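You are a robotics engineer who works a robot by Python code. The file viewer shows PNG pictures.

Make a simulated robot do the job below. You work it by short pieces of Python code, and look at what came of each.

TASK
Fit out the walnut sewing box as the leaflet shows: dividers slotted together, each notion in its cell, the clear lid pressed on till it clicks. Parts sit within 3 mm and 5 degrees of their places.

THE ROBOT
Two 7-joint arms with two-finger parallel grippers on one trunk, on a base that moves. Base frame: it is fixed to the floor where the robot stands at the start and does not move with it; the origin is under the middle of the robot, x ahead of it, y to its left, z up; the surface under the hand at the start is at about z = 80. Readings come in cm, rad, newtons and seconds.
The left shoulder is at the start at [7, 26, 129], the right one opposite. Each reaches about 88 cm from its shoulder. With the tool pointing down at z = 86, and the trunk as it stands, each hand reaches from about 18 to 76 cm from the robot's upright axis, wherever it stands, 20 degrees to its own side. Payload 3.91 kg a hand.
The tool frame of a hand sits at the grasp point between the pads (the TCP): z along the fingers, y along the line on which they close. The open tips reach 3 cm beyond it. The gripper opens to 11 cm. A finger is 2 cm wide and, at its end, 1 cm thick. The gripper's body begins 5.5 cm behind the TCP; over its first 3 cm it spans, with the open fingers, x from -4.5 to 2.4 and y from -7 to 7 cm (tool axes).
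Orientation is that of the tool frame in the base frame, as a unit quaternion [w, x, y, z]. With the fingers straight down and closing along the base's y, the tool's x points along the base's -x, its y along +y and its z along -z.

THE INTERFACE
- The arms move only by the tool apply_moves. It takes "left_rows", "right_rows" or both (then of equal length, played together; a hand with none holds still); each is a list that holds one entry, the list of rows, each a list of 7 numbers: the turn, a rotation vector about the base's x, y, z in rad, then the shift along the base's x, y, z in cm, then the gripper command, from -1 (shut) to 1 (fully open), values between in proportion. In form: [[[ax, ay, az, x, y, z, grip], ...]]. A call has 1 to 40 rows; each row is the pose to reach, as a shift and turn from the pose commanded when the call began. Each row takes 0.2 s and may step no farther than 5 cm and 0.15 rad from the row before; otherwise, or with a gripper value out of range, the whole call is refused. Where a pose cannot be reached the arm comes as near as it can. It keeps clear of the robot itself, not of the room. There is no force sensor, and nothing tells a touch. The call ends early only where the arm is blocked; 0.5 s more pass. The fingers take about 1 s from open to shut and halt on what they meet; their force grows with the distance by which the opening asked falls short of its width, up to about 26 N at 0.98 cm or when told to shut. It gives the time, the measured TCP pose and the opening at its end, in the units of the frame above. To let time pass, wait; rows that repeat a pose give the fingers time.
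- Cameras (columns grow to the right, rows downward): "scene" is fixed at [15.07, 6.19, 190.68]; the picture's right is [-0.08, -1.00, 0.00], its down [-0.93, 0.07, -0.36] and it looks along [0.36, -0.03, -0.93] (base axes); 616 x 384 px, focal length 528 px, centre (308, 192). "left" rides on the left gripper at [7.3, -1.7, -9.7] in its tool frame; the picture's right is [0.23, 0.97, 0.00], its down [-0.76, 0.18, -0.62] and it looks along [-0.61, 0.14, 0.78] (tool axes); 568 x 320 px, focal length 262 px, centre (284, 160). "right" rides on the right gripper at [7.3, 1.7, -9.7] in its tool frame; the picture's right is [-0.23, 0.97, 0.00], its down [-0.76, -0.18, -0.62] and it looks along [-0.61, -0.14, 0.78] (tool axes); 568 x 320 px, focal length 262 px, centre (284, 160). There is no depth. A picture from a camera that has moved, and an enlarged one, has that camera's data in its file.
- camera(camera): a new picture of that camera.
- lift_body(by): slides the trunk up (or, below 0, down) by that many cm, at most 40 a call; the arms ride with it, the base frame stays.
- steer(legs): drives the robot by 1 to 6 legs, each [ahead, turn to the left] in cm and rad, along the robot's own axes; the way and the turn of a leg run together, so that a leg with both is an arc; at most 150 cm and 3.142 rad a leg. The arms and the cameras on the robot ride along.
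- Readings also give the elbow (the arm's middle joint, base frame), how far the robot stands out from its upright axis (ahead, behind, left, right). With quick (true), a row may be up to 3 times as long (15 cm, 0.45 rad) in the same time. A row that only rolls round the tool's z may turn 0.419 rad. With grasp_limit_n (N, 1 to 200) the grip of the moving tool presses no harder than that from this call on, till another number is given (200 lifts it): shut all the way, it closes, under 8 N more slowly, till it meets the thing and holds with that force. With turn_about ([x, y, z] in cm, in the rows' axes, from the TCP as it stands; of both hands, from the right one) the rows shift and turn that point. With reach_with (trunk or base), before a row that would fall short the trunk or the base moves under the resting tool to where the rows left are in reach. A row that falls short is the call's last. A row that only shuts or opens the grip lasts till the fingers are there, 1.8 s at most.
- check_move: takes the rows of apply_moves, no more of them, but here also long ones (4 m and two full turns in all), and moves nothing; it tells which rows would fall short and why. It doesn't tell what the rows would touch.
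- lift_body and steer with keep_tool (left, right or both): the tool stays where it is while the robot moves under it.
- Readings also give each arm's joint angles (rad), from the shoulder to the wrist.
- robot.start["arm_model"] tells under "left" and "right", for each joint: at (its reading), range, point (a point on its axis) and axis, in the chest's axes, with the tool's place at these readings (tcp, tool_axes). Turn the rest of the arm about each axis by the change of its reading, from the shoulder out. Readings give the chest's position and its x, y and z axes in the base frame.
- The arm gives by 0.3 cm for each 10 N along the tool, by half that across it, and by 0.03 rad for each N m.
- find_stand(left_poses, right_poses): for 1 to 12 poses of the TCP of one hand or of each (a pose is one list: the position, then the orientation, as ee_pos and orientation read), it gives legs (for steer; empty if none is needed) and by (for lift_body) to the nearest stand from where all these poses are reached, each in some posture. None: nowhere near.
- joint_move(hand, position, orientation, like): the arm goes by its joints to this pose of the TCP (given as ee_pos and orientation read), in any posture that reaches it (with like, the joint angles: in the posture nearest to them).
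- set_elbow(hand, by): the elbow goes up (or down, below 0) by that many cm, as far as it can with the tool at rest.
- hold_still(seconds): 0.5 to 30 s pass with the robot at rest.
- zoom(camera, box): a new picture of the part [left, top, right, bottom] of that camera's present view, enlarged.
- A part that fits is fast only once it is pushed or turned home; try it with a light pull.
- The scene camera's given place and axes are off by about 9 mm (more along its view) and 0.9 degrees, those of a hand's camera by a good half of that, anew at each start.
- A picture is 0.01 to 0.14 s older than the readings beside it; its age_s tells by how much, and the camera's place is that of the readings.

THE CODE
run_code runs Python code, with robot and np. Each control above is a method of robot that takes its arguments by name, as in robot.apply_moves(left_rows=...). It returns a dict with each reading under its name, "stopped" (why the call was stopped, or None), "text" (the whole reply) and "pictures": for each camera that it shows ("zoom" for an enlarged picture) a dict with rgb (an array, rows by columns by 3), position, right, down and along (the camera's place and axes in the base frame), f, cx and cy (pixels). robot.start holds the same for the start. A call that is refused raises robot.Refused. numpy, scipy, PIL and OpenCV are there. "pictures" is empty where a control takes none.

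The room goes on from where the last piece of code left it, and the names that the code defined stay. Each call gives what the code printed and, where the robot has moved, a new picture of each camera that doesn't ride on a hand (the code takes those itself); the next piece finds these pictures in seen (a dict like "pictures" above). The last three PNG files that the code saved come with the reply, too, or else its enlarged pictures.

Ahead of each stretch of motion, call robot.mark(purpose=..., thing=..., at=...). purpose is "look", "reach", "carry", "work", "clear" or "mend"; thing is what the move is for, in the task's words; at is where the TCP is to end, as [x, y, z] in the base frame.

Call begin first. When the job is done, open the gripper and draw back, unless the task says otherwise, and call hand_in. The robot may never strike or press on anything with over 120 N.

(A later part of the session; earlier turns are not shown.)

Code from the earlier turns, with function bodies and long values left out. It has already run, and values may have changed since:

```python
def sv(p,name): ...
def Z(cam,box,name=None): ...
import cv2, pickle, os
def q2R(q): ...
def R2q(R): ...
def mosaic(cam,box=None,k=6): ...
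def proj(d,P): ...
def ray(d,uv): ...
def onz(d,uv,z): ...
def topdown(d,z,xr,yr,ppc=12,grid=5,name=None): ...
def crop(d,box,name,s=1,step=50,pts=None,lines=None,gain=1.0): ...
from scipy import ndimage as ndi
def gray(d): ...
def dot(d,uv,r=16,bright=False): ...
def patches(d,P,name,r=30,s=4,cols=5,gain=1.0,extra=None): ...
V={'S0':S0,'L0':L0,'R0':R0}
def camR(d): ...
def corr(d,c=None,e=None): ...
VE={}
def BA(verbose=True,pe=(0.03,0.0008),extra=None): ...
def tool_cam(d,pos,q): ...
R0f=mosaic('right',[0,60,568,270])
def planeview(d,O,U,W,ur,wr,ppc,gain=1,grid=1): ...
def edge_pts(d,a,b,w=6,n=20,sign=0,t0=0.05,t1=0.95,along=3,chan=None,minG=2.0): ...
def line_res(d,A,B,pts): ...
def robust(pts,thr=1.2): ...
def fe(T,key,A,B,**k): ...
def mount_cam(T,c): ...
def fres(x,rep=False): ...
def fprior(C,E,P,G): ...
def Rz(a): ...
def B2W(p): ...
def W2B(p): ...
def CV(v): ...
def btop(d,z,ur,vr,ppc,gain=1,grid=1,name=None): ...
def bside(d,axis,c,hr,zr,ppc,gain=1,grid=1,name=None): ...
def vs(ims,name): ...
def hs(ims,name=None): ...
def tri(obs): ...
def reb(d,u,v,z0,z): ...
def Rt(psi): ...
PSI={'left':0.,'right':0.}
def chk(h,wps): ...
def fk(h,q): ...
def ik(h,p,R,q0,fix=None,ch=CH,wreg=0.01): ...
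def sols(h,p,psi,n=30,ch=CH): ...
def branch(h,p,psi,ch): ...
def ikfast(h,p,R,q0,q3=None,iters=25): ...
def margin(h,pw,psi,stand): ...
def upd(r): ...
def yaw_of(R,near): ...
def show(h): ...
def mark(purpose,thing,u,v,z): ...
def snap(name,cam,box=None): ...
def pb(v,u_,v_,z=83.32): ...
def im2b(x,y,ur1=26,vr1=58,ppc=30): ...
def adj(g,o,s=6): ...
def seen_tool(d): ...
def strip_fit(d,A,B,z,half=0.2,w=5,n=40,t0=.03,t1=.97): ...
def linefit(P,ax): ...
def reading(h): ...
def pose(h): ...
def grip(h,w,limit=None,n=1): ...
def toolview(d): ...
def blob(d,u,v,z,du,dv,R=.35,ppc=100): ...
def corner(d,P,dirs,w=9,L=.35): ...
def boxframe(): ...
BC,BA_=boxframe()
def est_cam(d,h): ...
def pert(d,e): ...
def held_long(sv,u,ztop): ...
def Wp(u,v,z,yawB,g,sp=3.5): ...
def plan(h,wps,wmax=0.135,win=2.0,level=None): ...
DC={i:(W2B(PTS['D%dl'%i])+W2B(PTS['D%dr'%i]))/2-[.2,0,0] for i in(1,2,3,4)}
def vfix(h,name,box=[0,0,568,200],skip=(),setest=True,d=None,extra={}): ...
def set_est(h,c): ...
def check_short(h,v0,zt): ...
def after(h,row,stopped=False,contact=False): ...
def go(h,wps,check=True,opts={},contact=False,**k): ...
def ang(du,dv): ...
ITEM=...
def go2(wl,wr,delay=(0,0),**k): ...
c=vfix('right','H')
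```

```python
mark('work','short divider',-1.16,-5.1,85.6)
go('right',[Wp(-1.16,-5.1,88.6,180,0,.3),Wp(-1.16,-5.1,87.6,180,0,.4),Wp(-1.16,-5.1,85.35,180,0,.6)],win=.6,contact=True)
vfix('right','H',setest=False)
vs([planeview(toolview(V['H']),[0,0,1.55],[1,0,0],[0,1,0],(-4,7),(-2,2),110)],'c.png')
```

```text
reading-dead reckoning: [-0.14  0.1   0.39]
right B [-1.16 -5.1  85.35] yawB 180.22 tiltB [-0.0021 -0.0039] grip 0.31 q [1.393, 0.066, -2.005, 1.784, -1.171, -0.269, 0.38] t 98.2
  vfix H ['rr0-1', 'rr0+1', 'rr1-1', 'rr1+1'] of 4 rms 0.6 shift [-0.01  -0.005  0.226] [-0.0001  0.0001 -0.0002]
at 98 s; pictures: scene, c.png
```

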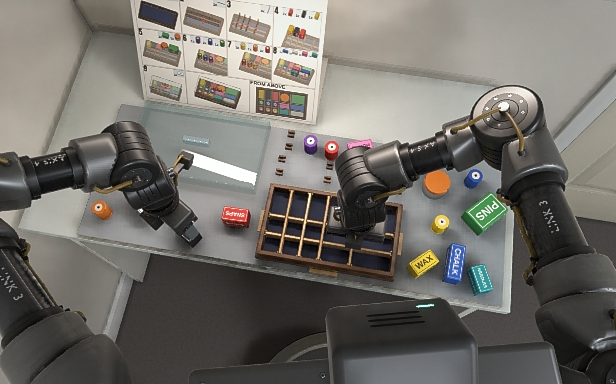

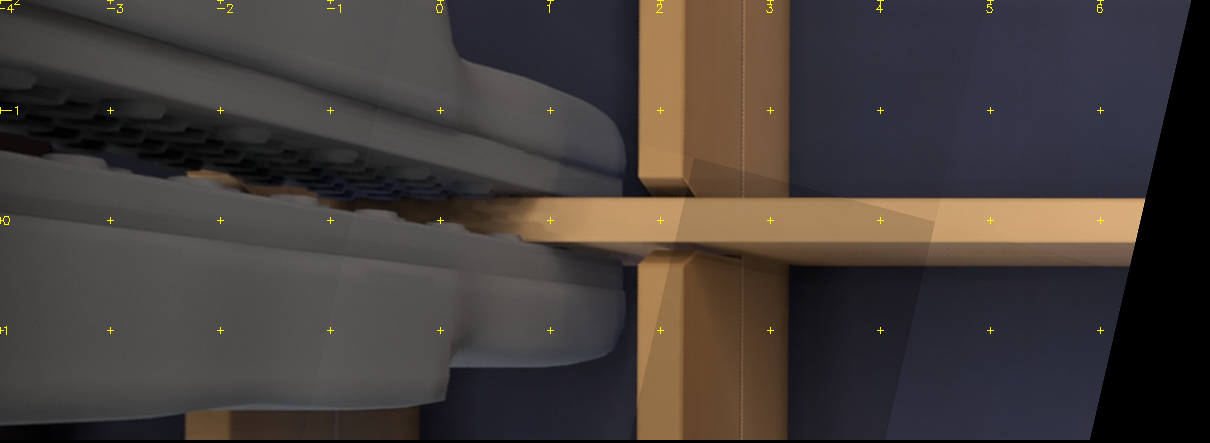

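```python
ZT=84.98
SZ={'HOOKS':(5.4,3),'WAX':(5.4,3),'NEEDLES':(5.4,3),'SNAPS':(5.4,3),'THIMBLES':(5.4,3),'CHALK':(7.5,3),'ELASTIC':(7.5,3),'PINS':(7.5,5.4)}
def item_img(d,u,v,a_,z,L,W,ppc=25,pad=0):
    xs=(np.arange(int((L+2*pad)*ppc))+.5)/ppc;xs-=xs.mean();ys=(np.arange(int((W+2*pad)*ppc))+.5)/ppc;ys-=ys.mean()
    X,Y=np.meshgrid(xs,ys);c,s=np.cos(np.radians(a_)),np.sin(np.radians(a_))
    uv=proj(d,B2W(np.stack([u+c*X+s*Y,v+s*X-c*Y,np.full_like(X,z)],-1))).astype(np.float32)-.5
    sc=np.linalg.norm(uv[0,1]-uv[0,0])
    l,t=np.floor(uv.reshape(-1,2).min(0)).astype(int)-8;r,b=np.ceil(uv.reshape(-1,2).max(0)).astype(int)+8
    src=np.asarray(d['rgb']);l=min(max(l,0),src.shape[1]-2);t=min(max(t,0),src.shape[0]-2);sub=src[t:max(b,t+2),l:max(r,l+2)]
    if sc>1.5: sub=cv2.GaussianBlur(sub,(0,0),sc*.4)
    return cv2.remap(sub,uv[...,0]-np.float32(l),uv[...,1]-np.float32(t),cv2.INTER_LINEAR)
def hp(im):
    g=im.astype(np.float32).mean(2);h=cv2.GaussianBlur(g,(0,0),.8)-cv2.GaussianBlur(g,(0,0),3)
    ok=ndi.minimum_filter(g,9)>0
    return np.tanh(h/20)*ok
TPL={k:hp(item_img(CV('S1'),*ITEM[k],ZT,SZ[k][0]-.2,SZ[k][1]-.2)) for k in SZ}
from scipy.optimize import minimize
def locate(k,d,u,v,a_,z,freez=False,rng_=.6,name=None):
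    L,W=SZ[k][0]-.2,SZ[k][1]-.2;best=None
    for fl in(0,180):
        for da in(-4,-2,0,2,4):
            im=hp(item_img(d,u,v,a_+fl+da,z,L,W,pad=rng_));m=cv2.matchTemplate(im,TPL[k],cv2.TM_CCORR_NORMED);i,j=np.unravel_index(m.argmax(),m.shape)
            if best is None or m[i,j]>best[0]:
                X=(j-(m.shape[1]-1)/2)/25;Y=(i-(m.shape[0]-1)/2)/25;A=np.radians(a_+fl+da);c,s=np.cos(A),np.sin(A)
                best=(m[i,j],u+c*X+s*Y,v+s*X-c*Y,a_+fl+da,fl)
    def f(x):
        im=hp(item_img(d,x[0],x[1],x[2]*10,x[3] if freez else z,L,W));return -(im*TPL[k]).sum()/np.sqrt((im**2).sum()*(TPL[k]**2).sum()+1e-9)
    x0=np.array([best[1],best[2],best[3]/10]+([z] if freez else []))
    s=minimize(f,x0,method='Nelder-Mead',options=dict(initial_simplex=np.vstack([x0,x0+np.eye(len(x0))*.05]),xatol=.002,fatol=1e-4))
    x=s.x;out=(x[0],x[1],x[2]*10-best[4],x[3] if freez else z)
    print('  %s at u %.2f v %.2f angle %.1f z %.2f (score %.2f)'%(k,*out,-s.fun));return out
mark('clear','short divider',-1.16,-5.1,91)
grip('right',1.6)
u,v,a_=ITEM['WAX']
mark('reach','WAX box',u,v,86.75)
go('right',[Wp(-1.16,-5.1,91,180,1.6,2.2),Wp(u,v,91,a_+90,6.6,3.5)])
S6=snap('S6','scene',[240,160,420,290]);btop(CV('S6'),84.03,(-9,9),(-15,15),46,gain=1.3,name='a.png')
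L8=snap('L8','left',[0,0,568,200]);c=est_cam(L8,'left');btop(c,ZT,(-11,2),(22,38),50,name='b.png')
o=locate('THIMBLES',c,*ITEM['THIMBLES'],ZT)
```

```text
right opening 1.61
  reading-dead reckoning: [-0.11  0.04  0.05]
right B [ -4.23 -20.06  91.03] yawB 222.89 tiltB [-0.0015 -0.0005] grip 6.92 q [1.506, 0.403, -2.073, 2.325, -1.213, -0.398, -0.202] t 102.1
L8 cam in tool [ 7.198 -1.669 -9.874] [-0.6057  0.1408  0.7831] [0.2268 0.9739 0.0003]
  THIMBLES at u -5.74 v 30.07 angle 59.2 z 84.98 (score 0.98)
at 102 s; pictures: scene, a.png, b.png
```

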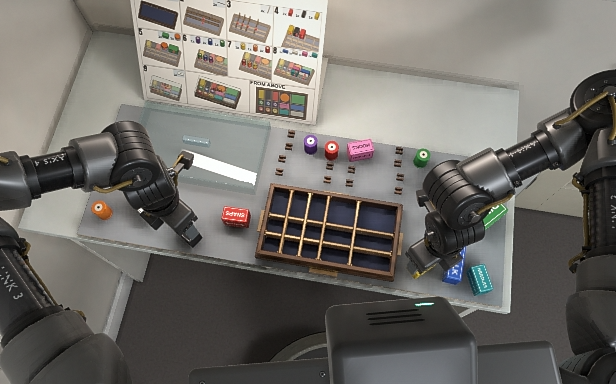

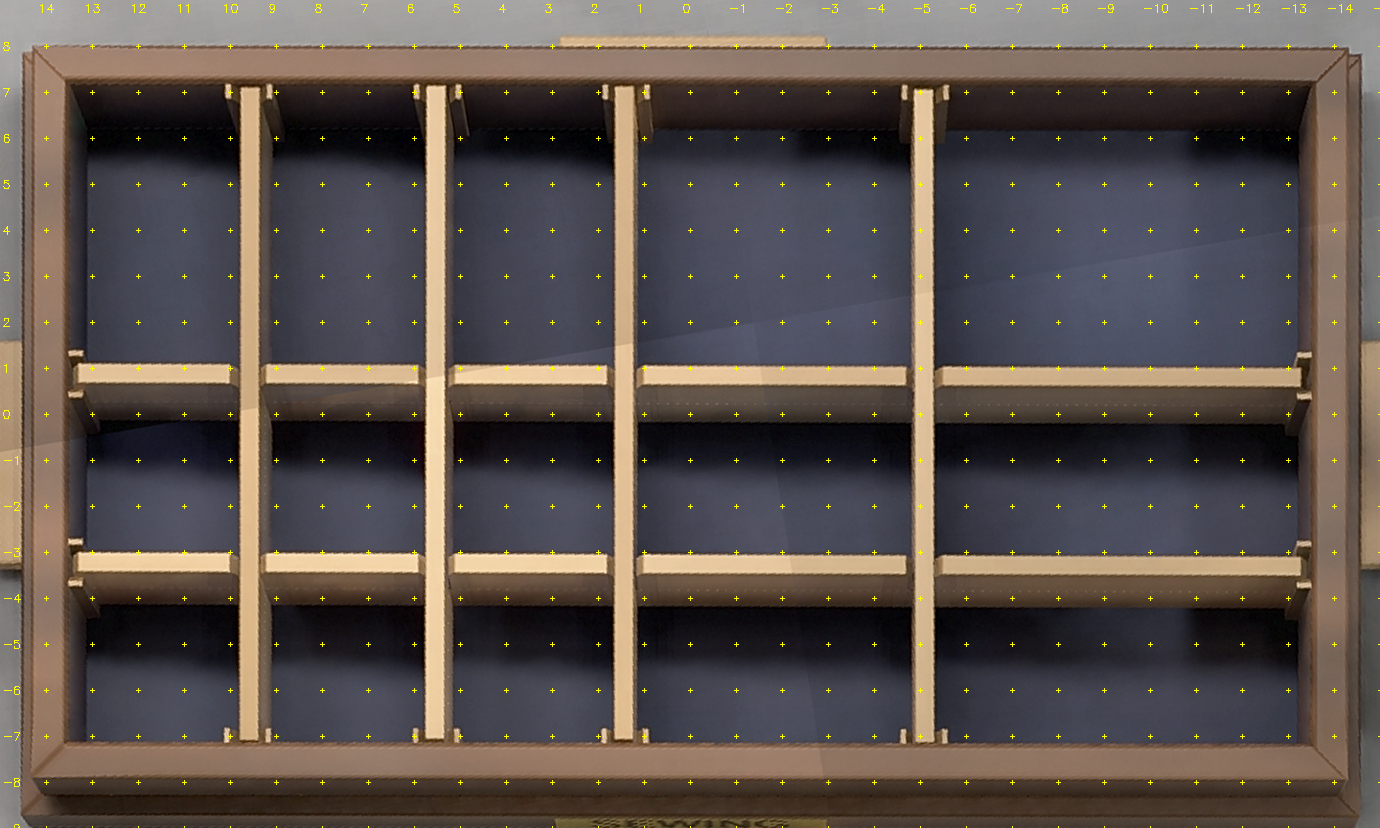

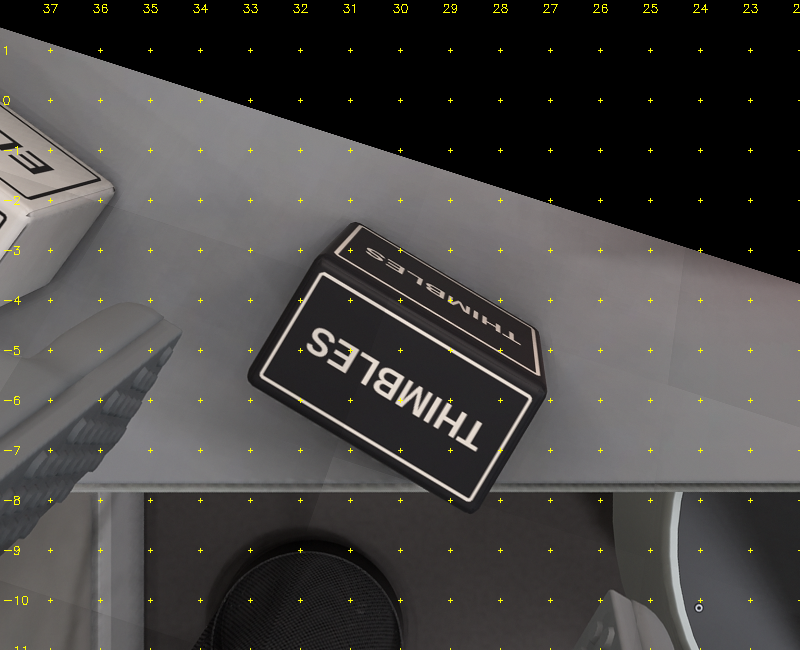

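```python
CELL={'WAX':(4.06,11.65),'THIMBLES':(4.06,7.55),'SNAPS':(4.06,3.45),'tin':(4.22,-1.85),'PINS':(4.06,-9.36),
'green':(-1.2,11.7),'blue':(-1.2,7.55),'purple':(-1.2,3.40),'HOOKS':(-1.07,-1.85),'CHALK':(-1.2,-9.36),
'red':(-5.3,11.65),'orange':(-5.3,7.55),'yellow':(-5.3,3.45),'NEEDLES':(-5.3,-1.85),'ELASTIC':(-5.26,-9.36)}
ZG_=86.75;ZP=87.28;ZH=90.55;ZC=93.2
def held(h,k,a_,off=(0,0),img=True):
    """pose of the held box-shaped notion in the box frame; off: its offset from the TCP"""
    c=vfix(h,'H');p=W2B(pose(h)[0]);z=p[2]-(ZG_-ZT)
    o=locate(k,c,p[0]+off[0],p[1]+off[1],a_,z)
    o2=locate(k,c,o[0],o[1],o[2],z,freez=True,rng_=.2)
    if img: hs([btop(c,z,(o[0]-6,o[0]+6),(o[1]-6,o[1]+6),50),btop(c,84.03,(o[0]-6,o[0]+6),(o[1]-6,o[1]+6),50)],'a.png')
    return o
mark('reach','THIMBLES box',o[0],o[1],ZG_)
go('left',[Wp(o[0],o[1],89,o[2]+90,6.8,2),Wp(o[0],o[1],ZG_,o[2]+90,6.8,1)],win=1.5)
grip('left',0,limit=15)
cu,cv=CELL['THIMBLES'];mark('carry','THIMBLES box',cu,cv,ZP)
go('left',[Wp(o[0],o[1],ZC,o[2]+90,0,2),Wp(cu,cv,ZC,90,0,3.5),Wp(cu,cv,ZH,90,0,1.2)])
o=held('left','THIMBLES',0)
```

```text
reading-dead reckoning: [-0.06 -0.09  0.02]
left B [-5.77 30.03 86.76] yawB 148.94 tiltB [-0.0032  0.0023] grip 6.85 q [1.487, 0.723, -2.096, 1.892, -1.03, -0.234, -1.243] t 103.6
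left opening 5.34
  reading-dead reckoning: [ 0.12 -0.12 -0.04]
left B [ 4.14  7.47 90.53] yawB 90.15 tiltB [-0.0037  0.0037] grip 5.35 q [1.559, 0.091, -2.047, 1.623, -1.091, -0.031, -1.862] t 108.5
  vfix H ['rf0-1', 'rf0+1', 'rb1-1', 'rf1-1', 'rb1+1', 'rf1+1', 'rf2-1', 'rf2+1', 'rl0-1', 'rl0+1'] of 12 rms 0.6 shift [-0.    -0.049  0.07 ] [-0.0007 -0.0002  0.0026]
left B [ 4.14  7.42 90.6 ] yawB 90.30 tiltB [-0.0045  0.0035] grip 5.35 q [1.559, 0.091, -2.047, 1.623, -1.091, -0.031, -1.862] t 108.5
  THIMBLES at u 4.13 v 7.35 angle 0.5 z 88.83 (score 0.89)
  THIMBLES at u 4.10 v 7.45 angle 0.6 z 88.65 (score 0.98)
at 109 s; pictures: scene, a.png
```

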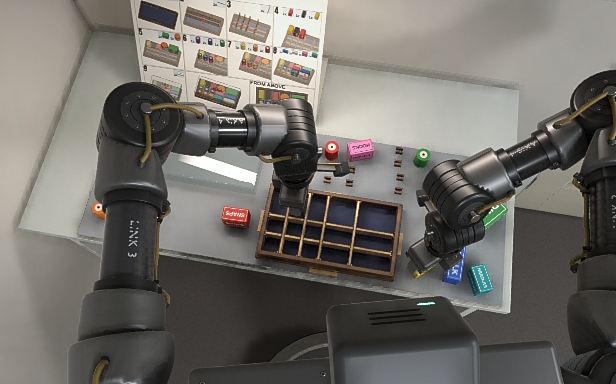

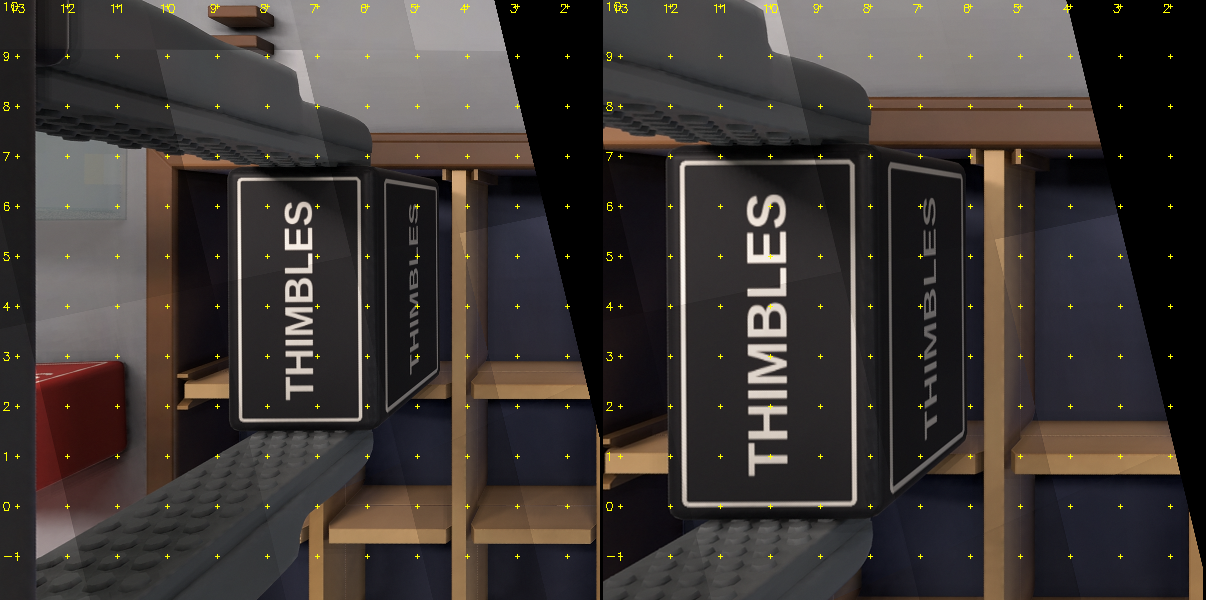

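```python
def held(h,k,a_,off=(0,0),img=True):
    c=vfix(h,'H');p=W2B(pose(h)[0]);z=p[2]-(ZG_-ZT)
    o=locate(k,c,p[0]+off[0],p[1]+off[1],a_,z)
    o=locate(k,c,o[0],o[1],o[2],z,freez=True,rng_=.2);z=o[3]
    if img: hs([btop(c,z,(o[0]-6,o[0]+6),(o[1]-6,o[1]+6),50),btop(c,84.03,(o[0]-6,o[0]+6),(o[1]-6,o[1]+6),50)],'a.png')
    return o
def lower(h,o,cell,a_target=None,press=.03):
    """o: measured (u,v,angle,ztop) of the held notion"""
    p=W2B(pose(h)[0]);yb=PSI[h]-np.degrees(BA_);dy=0
    if a_target is not None:
        dy=(a_target-o[2]+90)%180-90
        if abs(dy)<.35: dy=0
    r=Rz(np.radians(dy))[:2,:2]@(np.array(o[:2])-p[:2]);t=np.array(cell)-r;z=p[2]-(o[3]-85.52)-press
    print('  place TCP',np.round(t,2),round(z,2),'turn',round(dy,2))
    go(h,[Wp(t[0],t[1],p[2]-.12,yb+dy,0,.25),Wp(t[0],t[1],p[2]-.9,yb+dy,0,.5),Wp(t[0],t[1],z+.5,yb+dy,0,.8),Wp(t[0],t[1],z,yb+dy,0,.35)],win=.7,contact=True)
    return t[0],t[1],z,yb+dy
t=lower('left',(4.10,7.45,.6,88.65),CELL['THIMBLES'],0)
mark('clear','THIMBLES box',t[0],t[1],91)
grip('left',6.4)
u,v,a_=ITEM['SNAPS'];mark('reach','SNAPS box',u,v,ZG_)
go('left',[Wp(t[0],t[1],91.5,t[3],6.4,1.8),Wp(u,v,91.5,a_+90,6.7,3.5),Wp(u,v,89.3,a_+90,6.7,1.3)])
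c=vfix('left','H');o=locate('SNAPS',c,u,v,a_,ZT);o=locate('SNAPS',c,u,v,a_,ZT,freez=True)
S6=snap('S6','scene',[240,160,420,290]);btop(CV('S6'),85.52,(-9,9),(-15,15),46,gain=1.3,name='a.png');locate('THIMBLES',CV('S6'),4.1,7.55,0,85.52)
```

```text
place TCP [4.1  7.52] 87.44 turn -0.6
  reading-dead reckoning: [-0.11  0.18  0.  ]
left B [ 4.1   7.52 87.44] yawB 89.67 tiltB [-0.0043  0.0049] grip 5.35 q [1.501, 0.08, -2.079, 1.567, -1.052, -0.063, -1.911] t 110.2
left opening 6.42
  reading-dead reckoning: [-0.06  0.25 -0.09]
left B [-0.66 20.52 89.25] yawB 181.89 tiltB [-0.0049 -0.0009] grip 6.67 q [1.464, 0.48, -1.937, 1.822, -1.183, -0.192, -0.466] t 114.9
  vfix H ['rl0-1', 'rl0+1'] of 2 rms 0.4 shift [-0.019  0.043 -0.011] [0.0001 0.     0.    ]
  SNAPS at u -0.59 v 20.36 angle 91.8 z 84.98 (score 0.96)
  SNAPS at u -0.65 v 20.34 angle 91.8 z 84.87 (score 0.99)
  THIMBLES at u 4.03 v 7.58 angle -0.6 z 85.52 (score 0.99)
at 115 s; pictures: scene, a.png
```

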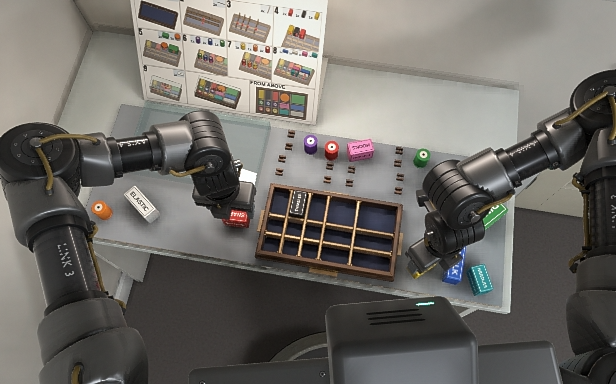

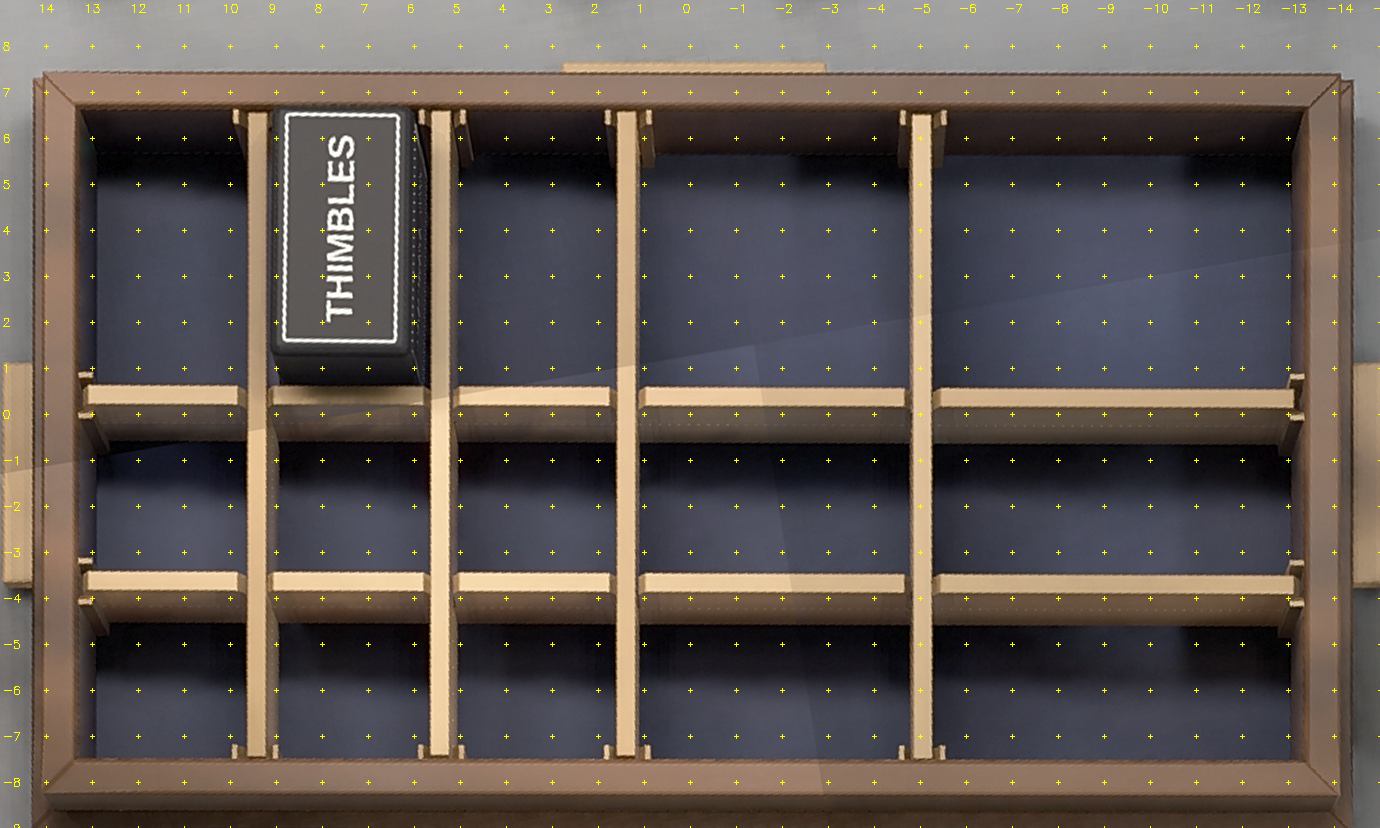

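```python
def pick(h,k,o,yb,w,limit=15,off=(0,0),depth=1.25):
    z=o[3]+3-depth;mark('reach',k,o[0]+off[0],o[1]+off[1],z)
    go(h,[Wp(o[0]+off[0],o[1]+off[1],z,yb,w,.9)],win=1)
    grip(h,0,limit=limit);return o[0]+off[0],o[1]+off[1],z,yb
def carry(h,k,g,cell,yb,via=[]):
    mark('carry',k,cell[0],cell[1],ZP)
    go(h,[Wp(g[0],g[1],ZC,g[3],0,2)]+via+[Wp(cell[0],cell[1],ZC,yb,0,3.5),Wp(cell[0],cell[1],ZH+.1,yb,0,1.2)])
g=pick('left','SNAPS box',(-.64,20.32,91.8,84.9),181.8,6.7)
carry('left','SNAPS box',g,CELL['SNAPS'],90)
o=held('left','SNAPS',0)
```

```text
reading-dead reckoning: [-0.04  0.1   0.02]
left B [-0.66 20.36 86.66] yawB 181.89 tiltB [-0.0054  0.0012] grip 6.67 q [1.412, 0.464, -1.951, 1.768, -1.147, -0.223, -0.506] t 116.1
left opening 5.36
  reading-dead reckoning: [-0.09 -0.04 -0.01]
left B [ 4.01  3.42 90.65] yawB 89.82 tiltB [0.002  0.0045] grip 5.36 q [1.562, -0.009, -2.037, 1.587, -1.105, -0.014, -1.801] t 121.7
  vfix H ['rb0-1', 'rb0+1', 'rf1-1', 'rf1+1', 'rb2-1', 'rf2-1', 'rb2+1', 'rf2+1', 'purple'] of 11 rms 0.9 shift [ 0.049 -0.112  0.056] [-0.0002 -0.0013  0.002 ]
left B [ 4.06  3.31 90.7 ] yawB 89.94 tiltB [0.0019 0.0032] grip 5.36 q [1.562, -0.009, -2.037, 1.587, -1.105, -0.014, -1.801] t 121.7
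  SNAPS at u 4.02 v 3.36 angle 0.0 z 88.93 (score 0.97)
  SNAPS at u 4.01 v 3.37 angle 0.0 z 88.92 (score 0.97)
at 122 s; pictures: scene, a.png
```

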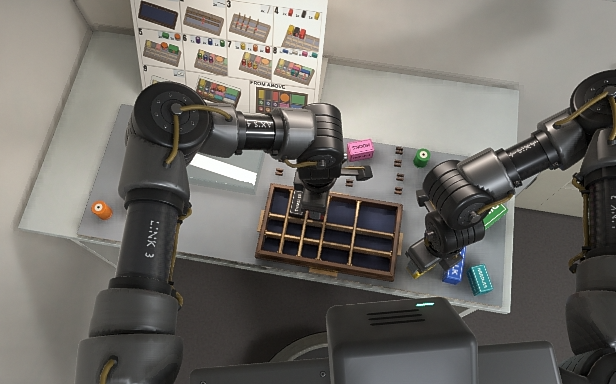

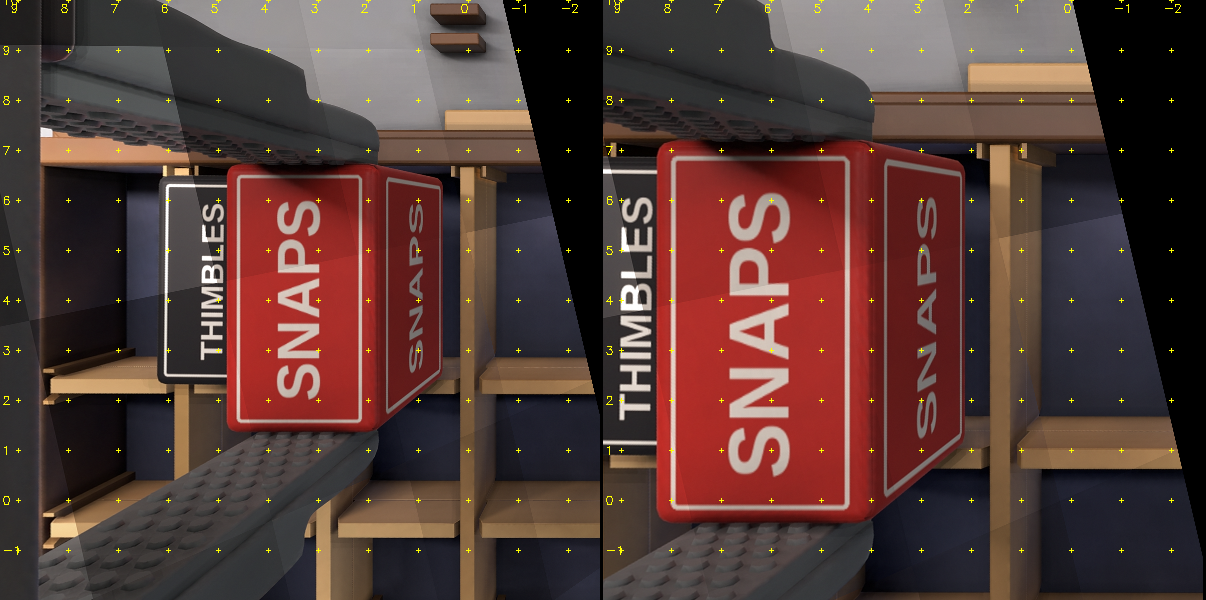

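```python
t=lower('left',o,CELL['SNAPS'],0)
mark('clear','SNAPS box',8,37,95)
grip('left',6.4)
go('left',[Wp(t[0],t[1],92,t[3],6.4,1.8),Wp(8,37,95,90,4.4,4)])
S6=snap('S6','scene',[240,160,420,290]);locate('SNAPS',CV('S6'),4.1,3.45,0,85.52)
u,v,a_=ITEM['WAX'];c=vfix('right','H');o=locate('WAX',c,u,v,a_,ZT);o=locate('WAX',c,u,v,a_,ZT,freez=True)
btop(c,ZT,(-11,3),(-29,-11),50,name='b.png')
p0=pose('right');print(robot.check_move(right_rows=[plan('right',[Wp(o[0],o[1],ZC,a_+90,0,2),Wp(4.06,11.65,ZC,270,0,3.5),Wp(4.06,11.65,ZP,270,0,2)])])['text'])
```

```text
place TCP [4.1  3.39] 87.27 turn 0
  reading-dead reckoning: [-0.04  0.11  0.04]
left B [ 4.1   3.39 87.27] yawB 89.88 tiltB [0.0021 0.0023] grip 5.36 q [1.499, -0.023, -2.073, 1.522, -1.066, -0.047, -1.843] t 123.6
left opening 6.39
  reading-dead reckoning: [ 0.05  0.08 -0.16]
left B [ 8.03 37.05 94.91] yawB 90.15 tiltB [0.0003 0.0026] grip 4.4 q [1.705, 0.548, -2.218, 1.361, -1.023, 0.229, -2.55] t 128.3
  SNAPS at u 4.09 v 3.46 angle 0.0 z 85.52 (score 0.99)
  vfix H ['rf3-1', 'rr1-1', 'rr1+1'] of 3 rms 0.1 shift [ 0.091 -0.009 -0.04 ] [-0.0001 -0.0001  0.    ]
right B [ -4.14 -20.07  90.99] yawB 222.89 tiltB [-0.0016 -0.0007] grip 6.62 q [1.501, 0.403, -2.075, 2.32, -1.211, -0.401, -0.208] t 128.3
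  WAX at u -4.10 v -20.08 angle 132.8 z 84.98 (score 0.98)
  WAX at u -4.12 v -20.10 angle 132.7 z 84.92 (score 0.99)
every row is in reach
at 128 s; pictures: scene, b.png
```

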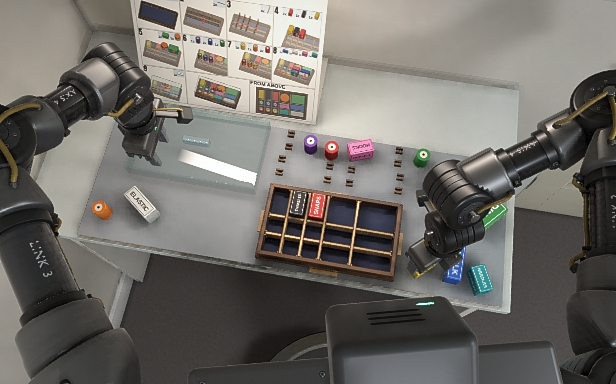

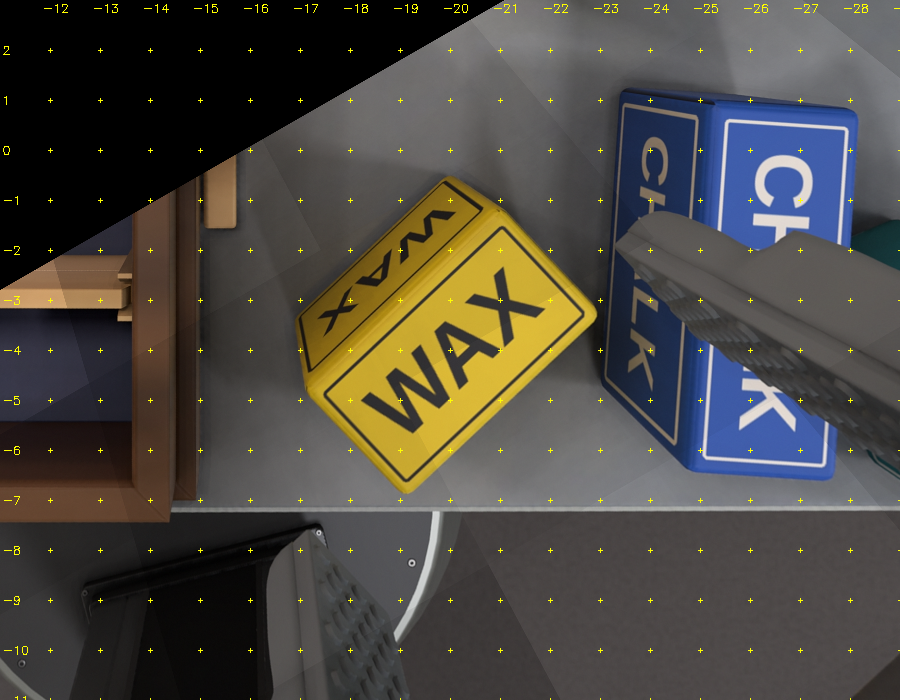

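```python
def pick(h,k,o,yb,w,limit=15,off=(0,0),depth=1.25):
    z=o[3]+3-depth;mark('reach',k,o[0]+off[0],o[1]+off[1],z)
    wps=[Wp(o[0]+off[0],o[1]+off[1],z,yb,w,.9)]
    if W2B(pose(h)[0])[2]>z+3.2: wps=[Wp(o[0]+off[0],o[1]+off[1],z+2.2,yb,w,1.6)]+wps
    go(h,wps,win=1)
    grip(h,0,limit=limit);return o[0]+off[0],o[1]+off[1],z,yb
g=pick('right','WAX box',o,o[2]+90,6.6)
carry('right','WAX box',g,CELL['WAX'],270)
o=held('right','WAX',0)
```

```text
reading-dead reckoning: [-0.06  0.02 -0.05]
right B [ -4.13 -20.09  86.67] yawB 222.90 tiltB [-0.0009  0.    ] grip 6.62 q [1.403, 0.407, -2.112, 2.213, -1.155, -0.476, -0.321] t 129.5
right opening 5.41
  reading-dead reckoning: [-0.15  0.07  0.11]
right B [ 3.97 11.69 90.71] yawB 270.26 tiltB [-0.0015  0.0002] grip 5.4 q [1.524, -0.367, -2.098, 1.08, -1.094, 0.194, -1.389] t 134.7
  vfix H ['rf0-1', 'rf0+1', 'rb1-1', 'rf1-1', 'rb1+1', 'rf1+1', 'rb2+1', 'rl0-1', 'rl0+1', 'rl1-1', 'rl1+1', 'purple', 'red'] of 15 rms 1.0 shift [ 0.044  0.056 -0.027] [ 0.0001 -0.0003  0.    ]
right B [ 4.02 11.75 90.69] yawB 270.26 tiltB [-0.0014 -0.0002] grip 5.4 q [1.524, -0.367, -2.098, 1.08, -1.094, 0.194, -1.389] t 134.7
  WAX at u 4.01 v 11.73 angle -0.0 z 88.92 (score 0.91)
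  WAX at u 4.00 v 11.66 angle -0.0 z 88.80 (score 0.95)
at 135 s; pictures: scene, a.png
```

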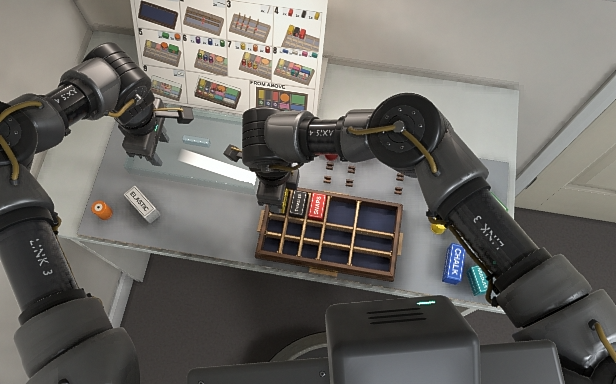

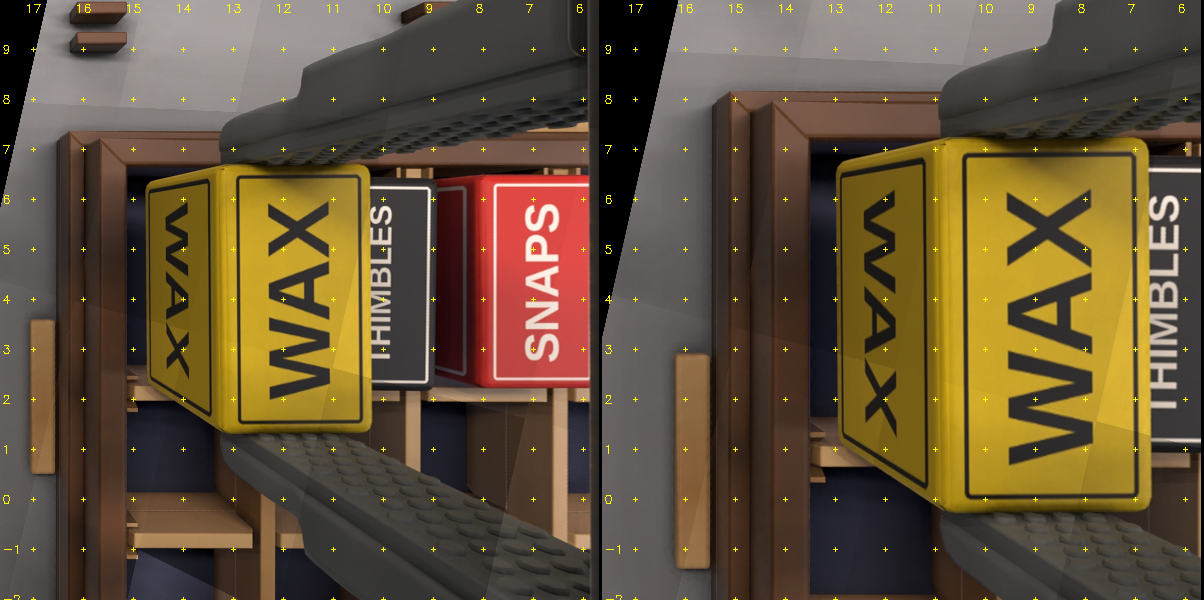

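```python
t=lower('right',o,(4.07,11.62),0)
mark('clear','WAX box',t[0],t[1],92)
grip('right',6.4)
u,v,_=ITEM['tin'];mark('reach','orange tin',u,v,ZG_)
go('right',[Wp(t[0],t[1],92,t[3],6.4,1.8),Wp(u,v,92,270,6.8,3.8),Wp(u,v,89.4,270,6.8,1.3)])
S6=snap('S6','scene',[240,160,420,290]);locate('WAX',CV('S6'),4.1,11.65,0,85.52)
c=vfix('right','H');btop(c,ZT,(7,23),(-31,-13),50,name='b.png')
def circle(d,u,v,z,r,w=.3,n=72,chan=None,thr=.025,fixr=False):
    for it in range(2):
        P=[]
        for th in np.arange(n)*2*np.pi/n:
            e=np.array([np.cos(th),np.sin(th),0]);tn=np.array([-e[1],e[0],0]);c0=np.array([u,v,z])+r*e
            a_,b_=proj(d,B2W([c0-.05*tn,c0+.05*tn]));pw=np.linalg.norm(np.subtract(*proj(d,B2W([c0,c0+w*e]))))
            if not(np.all(a_>12) and a_[0]<d['rgb'].shape[1]-12 and a_[1]<d['rgb'].shape[0]-12): continue
            p=edge_pts(d,a_,b_,w=int(pw)+1,n=1,t0=.5,t1=.5,along=1,chan=chan,minG=3)
            if len(p): P.append(W2B(onz(d,p[0],z))[:2])
        P=np.array(P);best=None;rg=np.random.default_rng(1)
        for k in range(600):
            A=P[rg.choice(len(P),3,replace=False)]
            try: s=np.linalg.solve(np.c_[2*A,np.ones(3)],(A**2).sum(1))
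            except Exception: continue
            rr=np.sqrt(max(s[2]+s[0]**2+s[1]**2,0))
            if abs(rr-r)>.12: continue
            m=np.abs(np.linalg.norm(P-s[:2],axis=1)-rr)<thr
            if best is None or m.sum()>best.sum(): best=m
        A=P[best];s=np.linalg.lstsq(np.c_[2*A,np.ones(len(A))],(A**2).sum(1),rcond=None)[0];u,v=s[:2];rr=np.sqrt(s[2]+u*u+v*v)
    print('  circle u %.2f v %.2f r %.3f (%d pts)'%(u,v,rr,len(A)));return u,v,rr
circle(CV('S1'),14.03,-21.21,ZT,2.7,chan=[1,0,-1]);circle(CV('R0'),14.03,-21.21,ZT,2.7,chan=[1,0,-1]);circle(c,14.03,-21.21,ZT,2.7,chan=[1,0,-1])
```

```text
place TCP [ 4.09 11.71] 87.37 turn 0
  reading-dead reckoning: [0.01 0.02 0.07]
right B [ 4.09 11.71 87.37] yawB 270.32 tiltB [-0.0016  0.0005] grip 5.4 q [1.44, -0.379, -2.107, 0.991, -1.094, 0.155, -1.456] t 136.3
right opening 6.37
  reading-dead reckoning: [-0.07 -0.14  0.12]
right B [ 13.99 -21.29  89.47] yawB 270.33 tiltB [0.0061 0.0028] grip 6.78 q [1.567, 0.508, -2.117, 1.7, -1.021, -0.068, -1.721] t 140.8
  WAX at u 4.13 v 11.69 angle -0.1 z 85.52 (score 0.99)
  vfix H ['rr0-1', 'rr0+1', 'green', 'blue', 'yellow'] of 5 rms 1.1 shift [ 0.025 -0.001 -0.036] [-0.0029 -0.0013 -0.0032]
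right B [ 14.02 -21.29  89.44] yawB 270.15 tiltB [0.0032 0.0015] grip 6.78 q [1.567, 0.508, -2.117, 1.7, -1.021, -0.068, -1.721] t 140.8
  circle u 14.01 v -21.21 r 2.737 (57 pts)
  circle u 14.05 v -21.26 r 2.727 (51 pts)
  circle u 14.09 v -21.17 r 2.715 (51 pts)
at 141 s; pictures: scene, b.png
```

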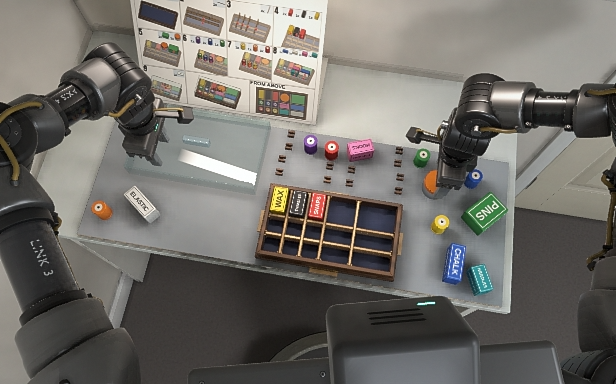

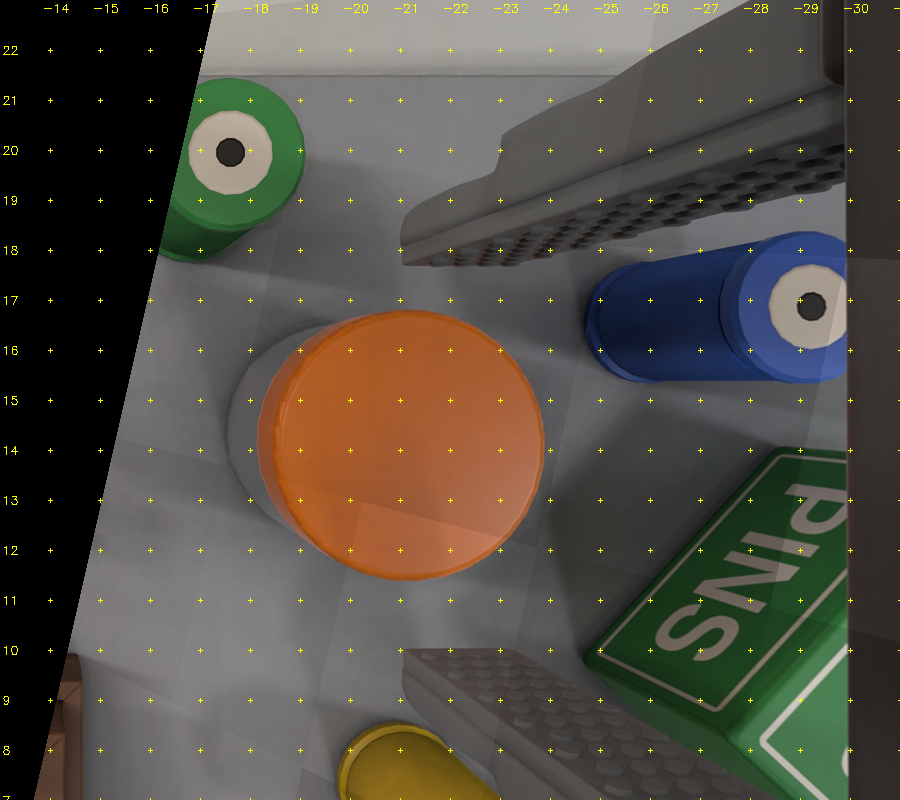

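```python
g=pick('right','orange tin',(14.08,-21.2,0,84.93),270,6.8)
carry('right','orange tin',g,CELL['tin'],270)
c=vfix('right','H');p=W2B(pose('right')[0]);z=p[2]-1.8
o=circle(c,p[0],p[1],z,2.72,chan=[1,0,-1])
hs([btop(c,z,(-2,10),(-8,4),50),btop(c,84.03,(-2,10),(-8,4),50)],'a.png');
```

```text
reading-dead reckoning: [-0.02  0.06  0.04]
right B [ 14.08 -21.19  86.68] yawB 270.42 tiltB [0.0061 0.0017] grip 6.78 q [1.517, 0.482, -2.149, 1.639, -0.967, -0.084, -1.751] t 142.2
right opening 5.35
  reading-dead reckoning: [-0.07  0.06 -0.01]
right B [ 4.18 -1.82 90.64] yawB 270.26 tiltB [0.0047 0.0025] grip 5.35 q [1.527, 0.026, -2.012, 1.635, -1.127, -0.072, -1.292] t 146.5
  vfix H ['rf1-1', 'rf1+1', 'rb2-1', 'rf2-1', 'rb2+1', 'rf2+1', 'rf3-1', 'rf3+1'] of 8 rms 0.5 shift [ 0.052  0.047 -0.015] [ 0.0003 -0.      0.0004]
right B [ 4.23 -1.77 90.63] yawB 270.29 tiltB [0.005  0.0025] grip 5.35 q [1.527, 0.026, -2.012, 1.635, -1.127, -0.072, -1.292] t 146.5
  circle u 4.22 v -1.86 r 2.749 (53 pts)
at 147 s; pictures: scene, a.png
```

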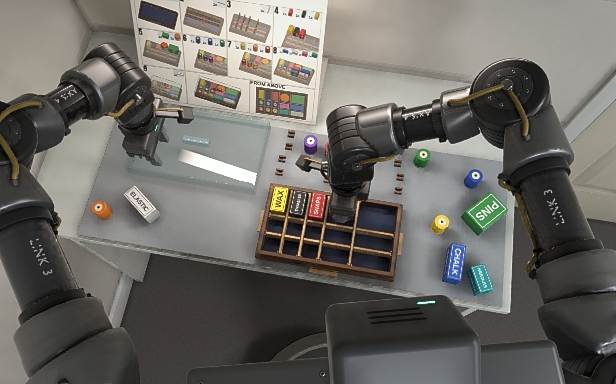

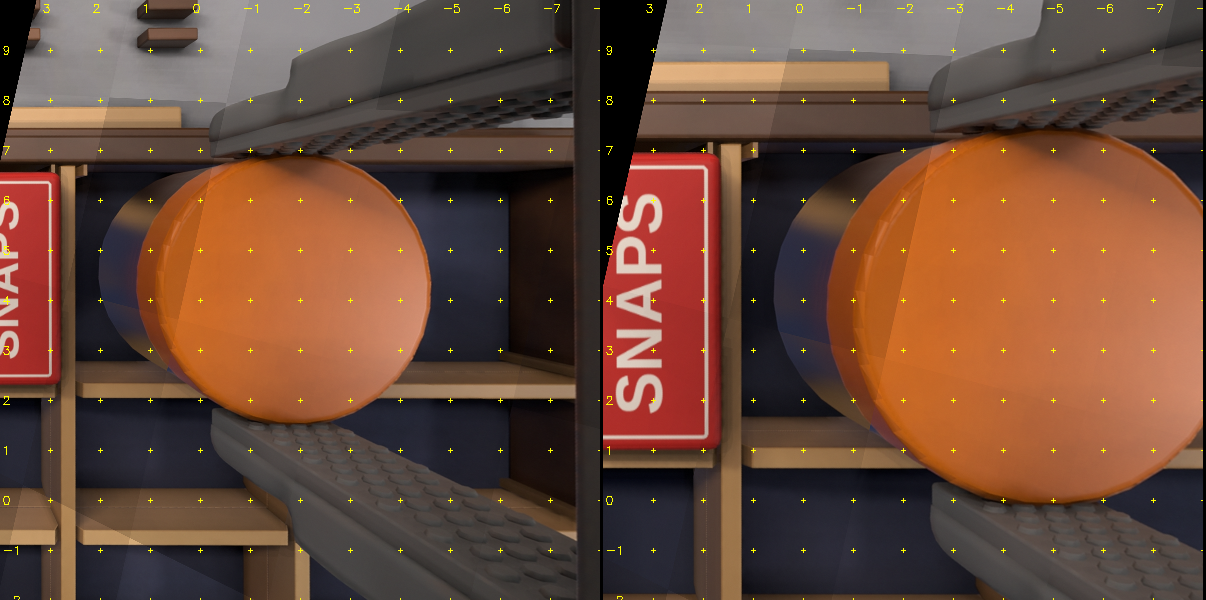

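```python
t=lower('right',(4.22,-1.85,0,88.87),CELL['tin'])
mark('clear','orange tin',t[0],t[1],92)
grip('right',6.4)
u,v,a_=ITEM['PINS'];mark('reach','PINS box',u,v,ZG_)
go('right',[Wp(t[0],t[1],92,t[3],6.4,1.8),Wp(u,v,92,a_+180,6.8,3.8),Wp(u,v,89.4,a_+180,6.8,1.3)])
S6=snap('S6','scene',[240,160,420,290]);circle(CV('S6'),4.2,-1.85,85.5,2.72,chan=[1,0,-1])
c=vfix('right','H');o=locate('PINS',c,u,v,a_,ZT);o=locate('PINS',c,u,v,a_,ZT,freez=True);btop(c,ZT,(1,20),(-40,-20),45,name='b.png');
```

```text
place TCP [ 4.23 -1.77] 87.25 turn 0
  reading-dead reckoning: [-0.02 -0.07  0.03]
right B [ 4.23 -1.77 87.25] yawB 270.20 tiltB [0.0051 0.0016] grip 5.35 q [1.463, 0.012, -2.049, 1.566, -1.087, -0.106, -1.34] t 148.4
right opening 6.38
  reading-dead reckoning: [ 0.1   0.07 -0.03]
right B [  9.23 -32.07  89.38] yawB 317.23 tiltB [0.0021 0.0013] grip 6.81 q [1.597, 0.792, -2.215, 1.948, -0.972, -0.201, -2.627] t 152.8
  circle u 4.26 v -1.91 r 2.739 (61 pts)
few marks ['blue']
  PINS at u 9.16 v -32.02 angle 137.2 z 84.98 (score 0.99)
  PINS at u 9.15 v -32.01 angle 137.2 z 84.99 (score 0.99)
at 153 s; pictures: scene, b.png
```

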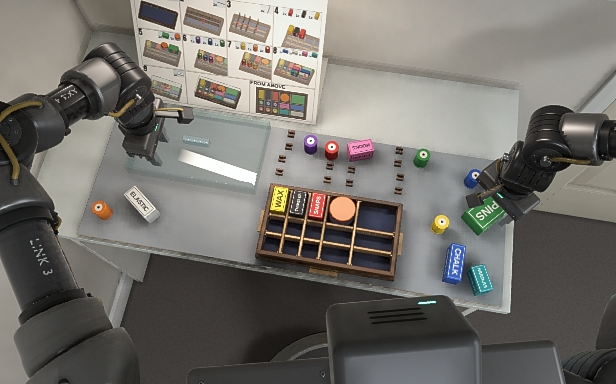

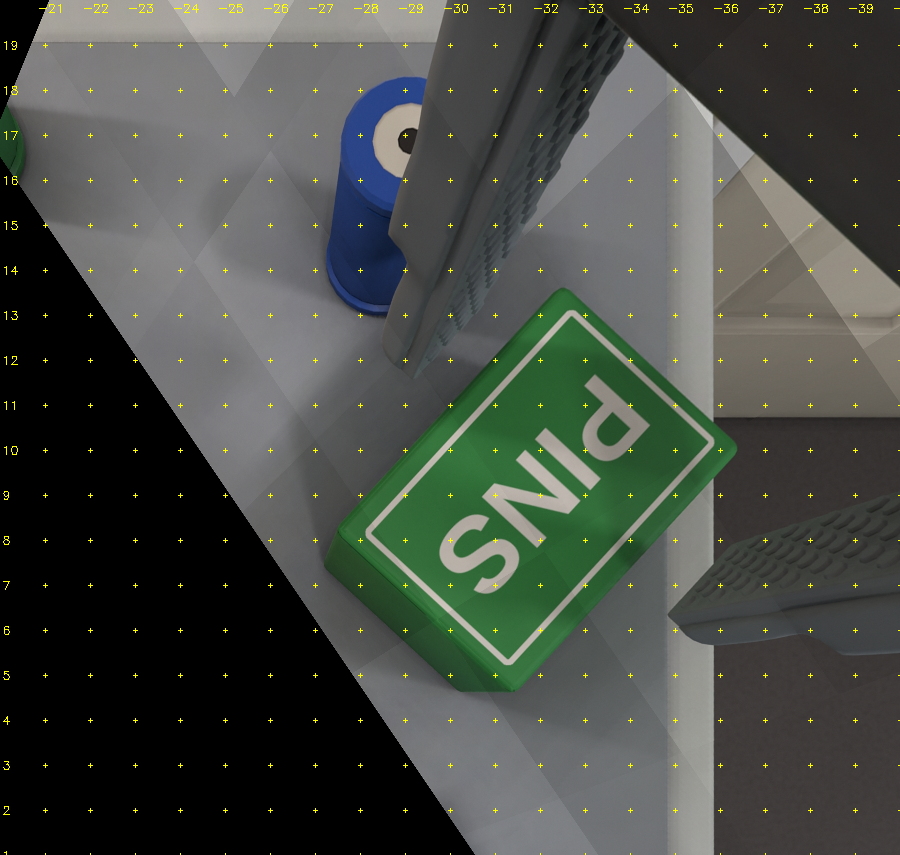

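```python
g=pick('right','PINS box',o,o[2]+180,6.8)
carry('right','PINS box',g,(4.07,-9.37),270)
o=held('right','PINS',90)
```

```text
reading-dead reckoning: [-0.02 -0.11  0.06]
right B [  9.15 -32.06  86.76] yawB 317.24 tiltB [0.0017 0.0012] grip 6.81 q [1.532, 0.777, -2.218, 1.899, -0.929, -0.23, -2.66] t 154.1
right opening 5.37
  reading-dead reckoning: [-0.09 -0.09 -0.01]
right B [ 4.01 -9.43 90.64] yawB 270.25 tiltB [ 0.0003 -0.0003] grip 5.37 q [1.529, 0.215, -2.018, 1.854, -1.141, -0.164, -1.283] t 158.8
  vfix H ['rb3-1', 'rf3-1', 'rf3+1', 'green'] of 5 rms 1.5 shift [-0.045  0.064  0.065] [-0.0007 -0.0022 -0.0006]
right B [ 3.97 -9.36 90.71] yawB 270.22 tiltB [-0.0003 -0.0025] grip 5.37 q [1.529, 0.215, -2.018, 1.854, -1.141, -0.164, -1.283] t 158.8
  PINS at u 3.95 v -9.41 angle 90.2 z 88.94 (score 0.96)
  PINS at u 3.95 v -9.41 angle 90.2 z 88.93 (score 0.96)
at 159 s; pictures: scene, a.png
```

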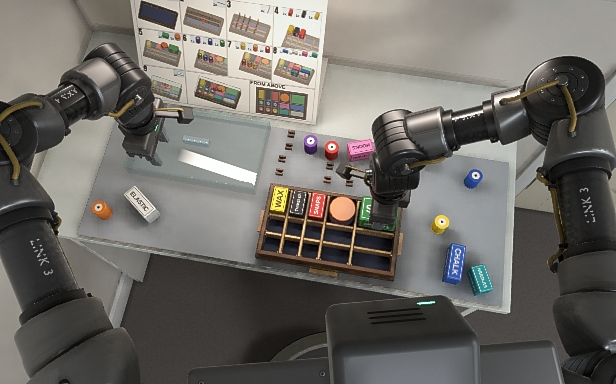

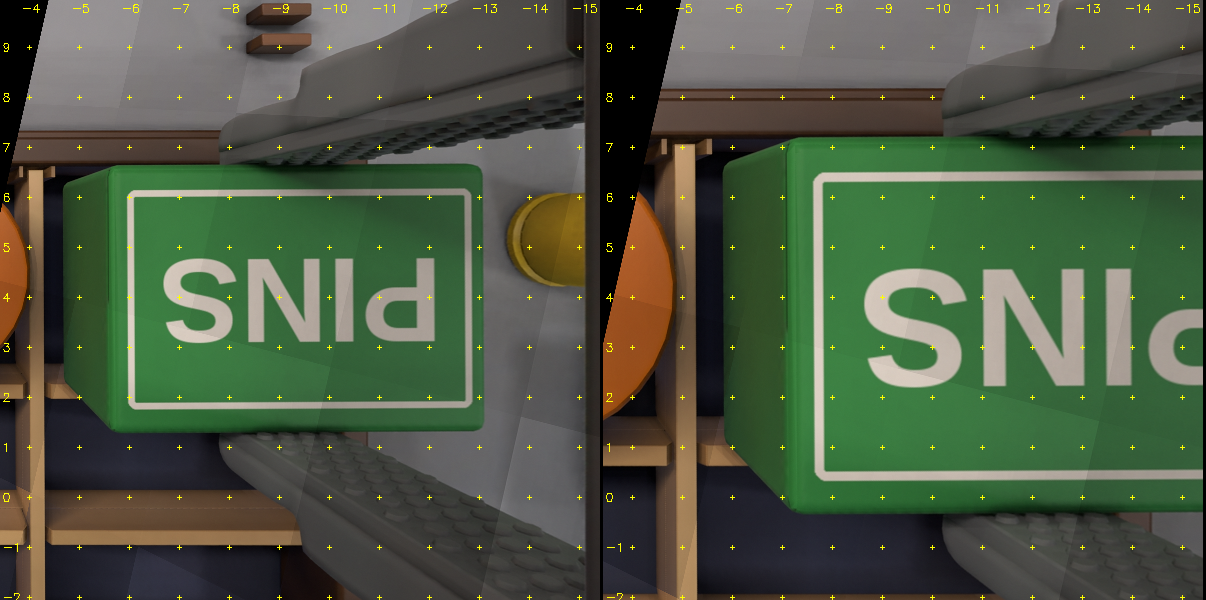

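```python
t=lower('right',o,(4.07,-9.37),90)
SL=mosaic('scene',[230,40,335,135]);V['SL']=SL;V['R0f']=R0f;VE['R0f']=VE['R0']
crop(SL,[1400,300,2000,800],'a.png',s=2);crop(R0f,[2850,550,3408,1150],'b.png',s=2);
```

```text
place TCP [ 4.08 -9.32] 87.27 turn 0
  reading-dead reckoning: [-0.09 -0.11  0.06]
right B [ 4.08 -9.32 87.27] yawB 270.41 tiltB [0.0005 0.0006] grip 5.37 q [1.463, 0.204, -2.047, 1.782, -1.101, -0.206, -1.342] t 160.5
at 161 s; pictures: scene, a.png, b.png
```

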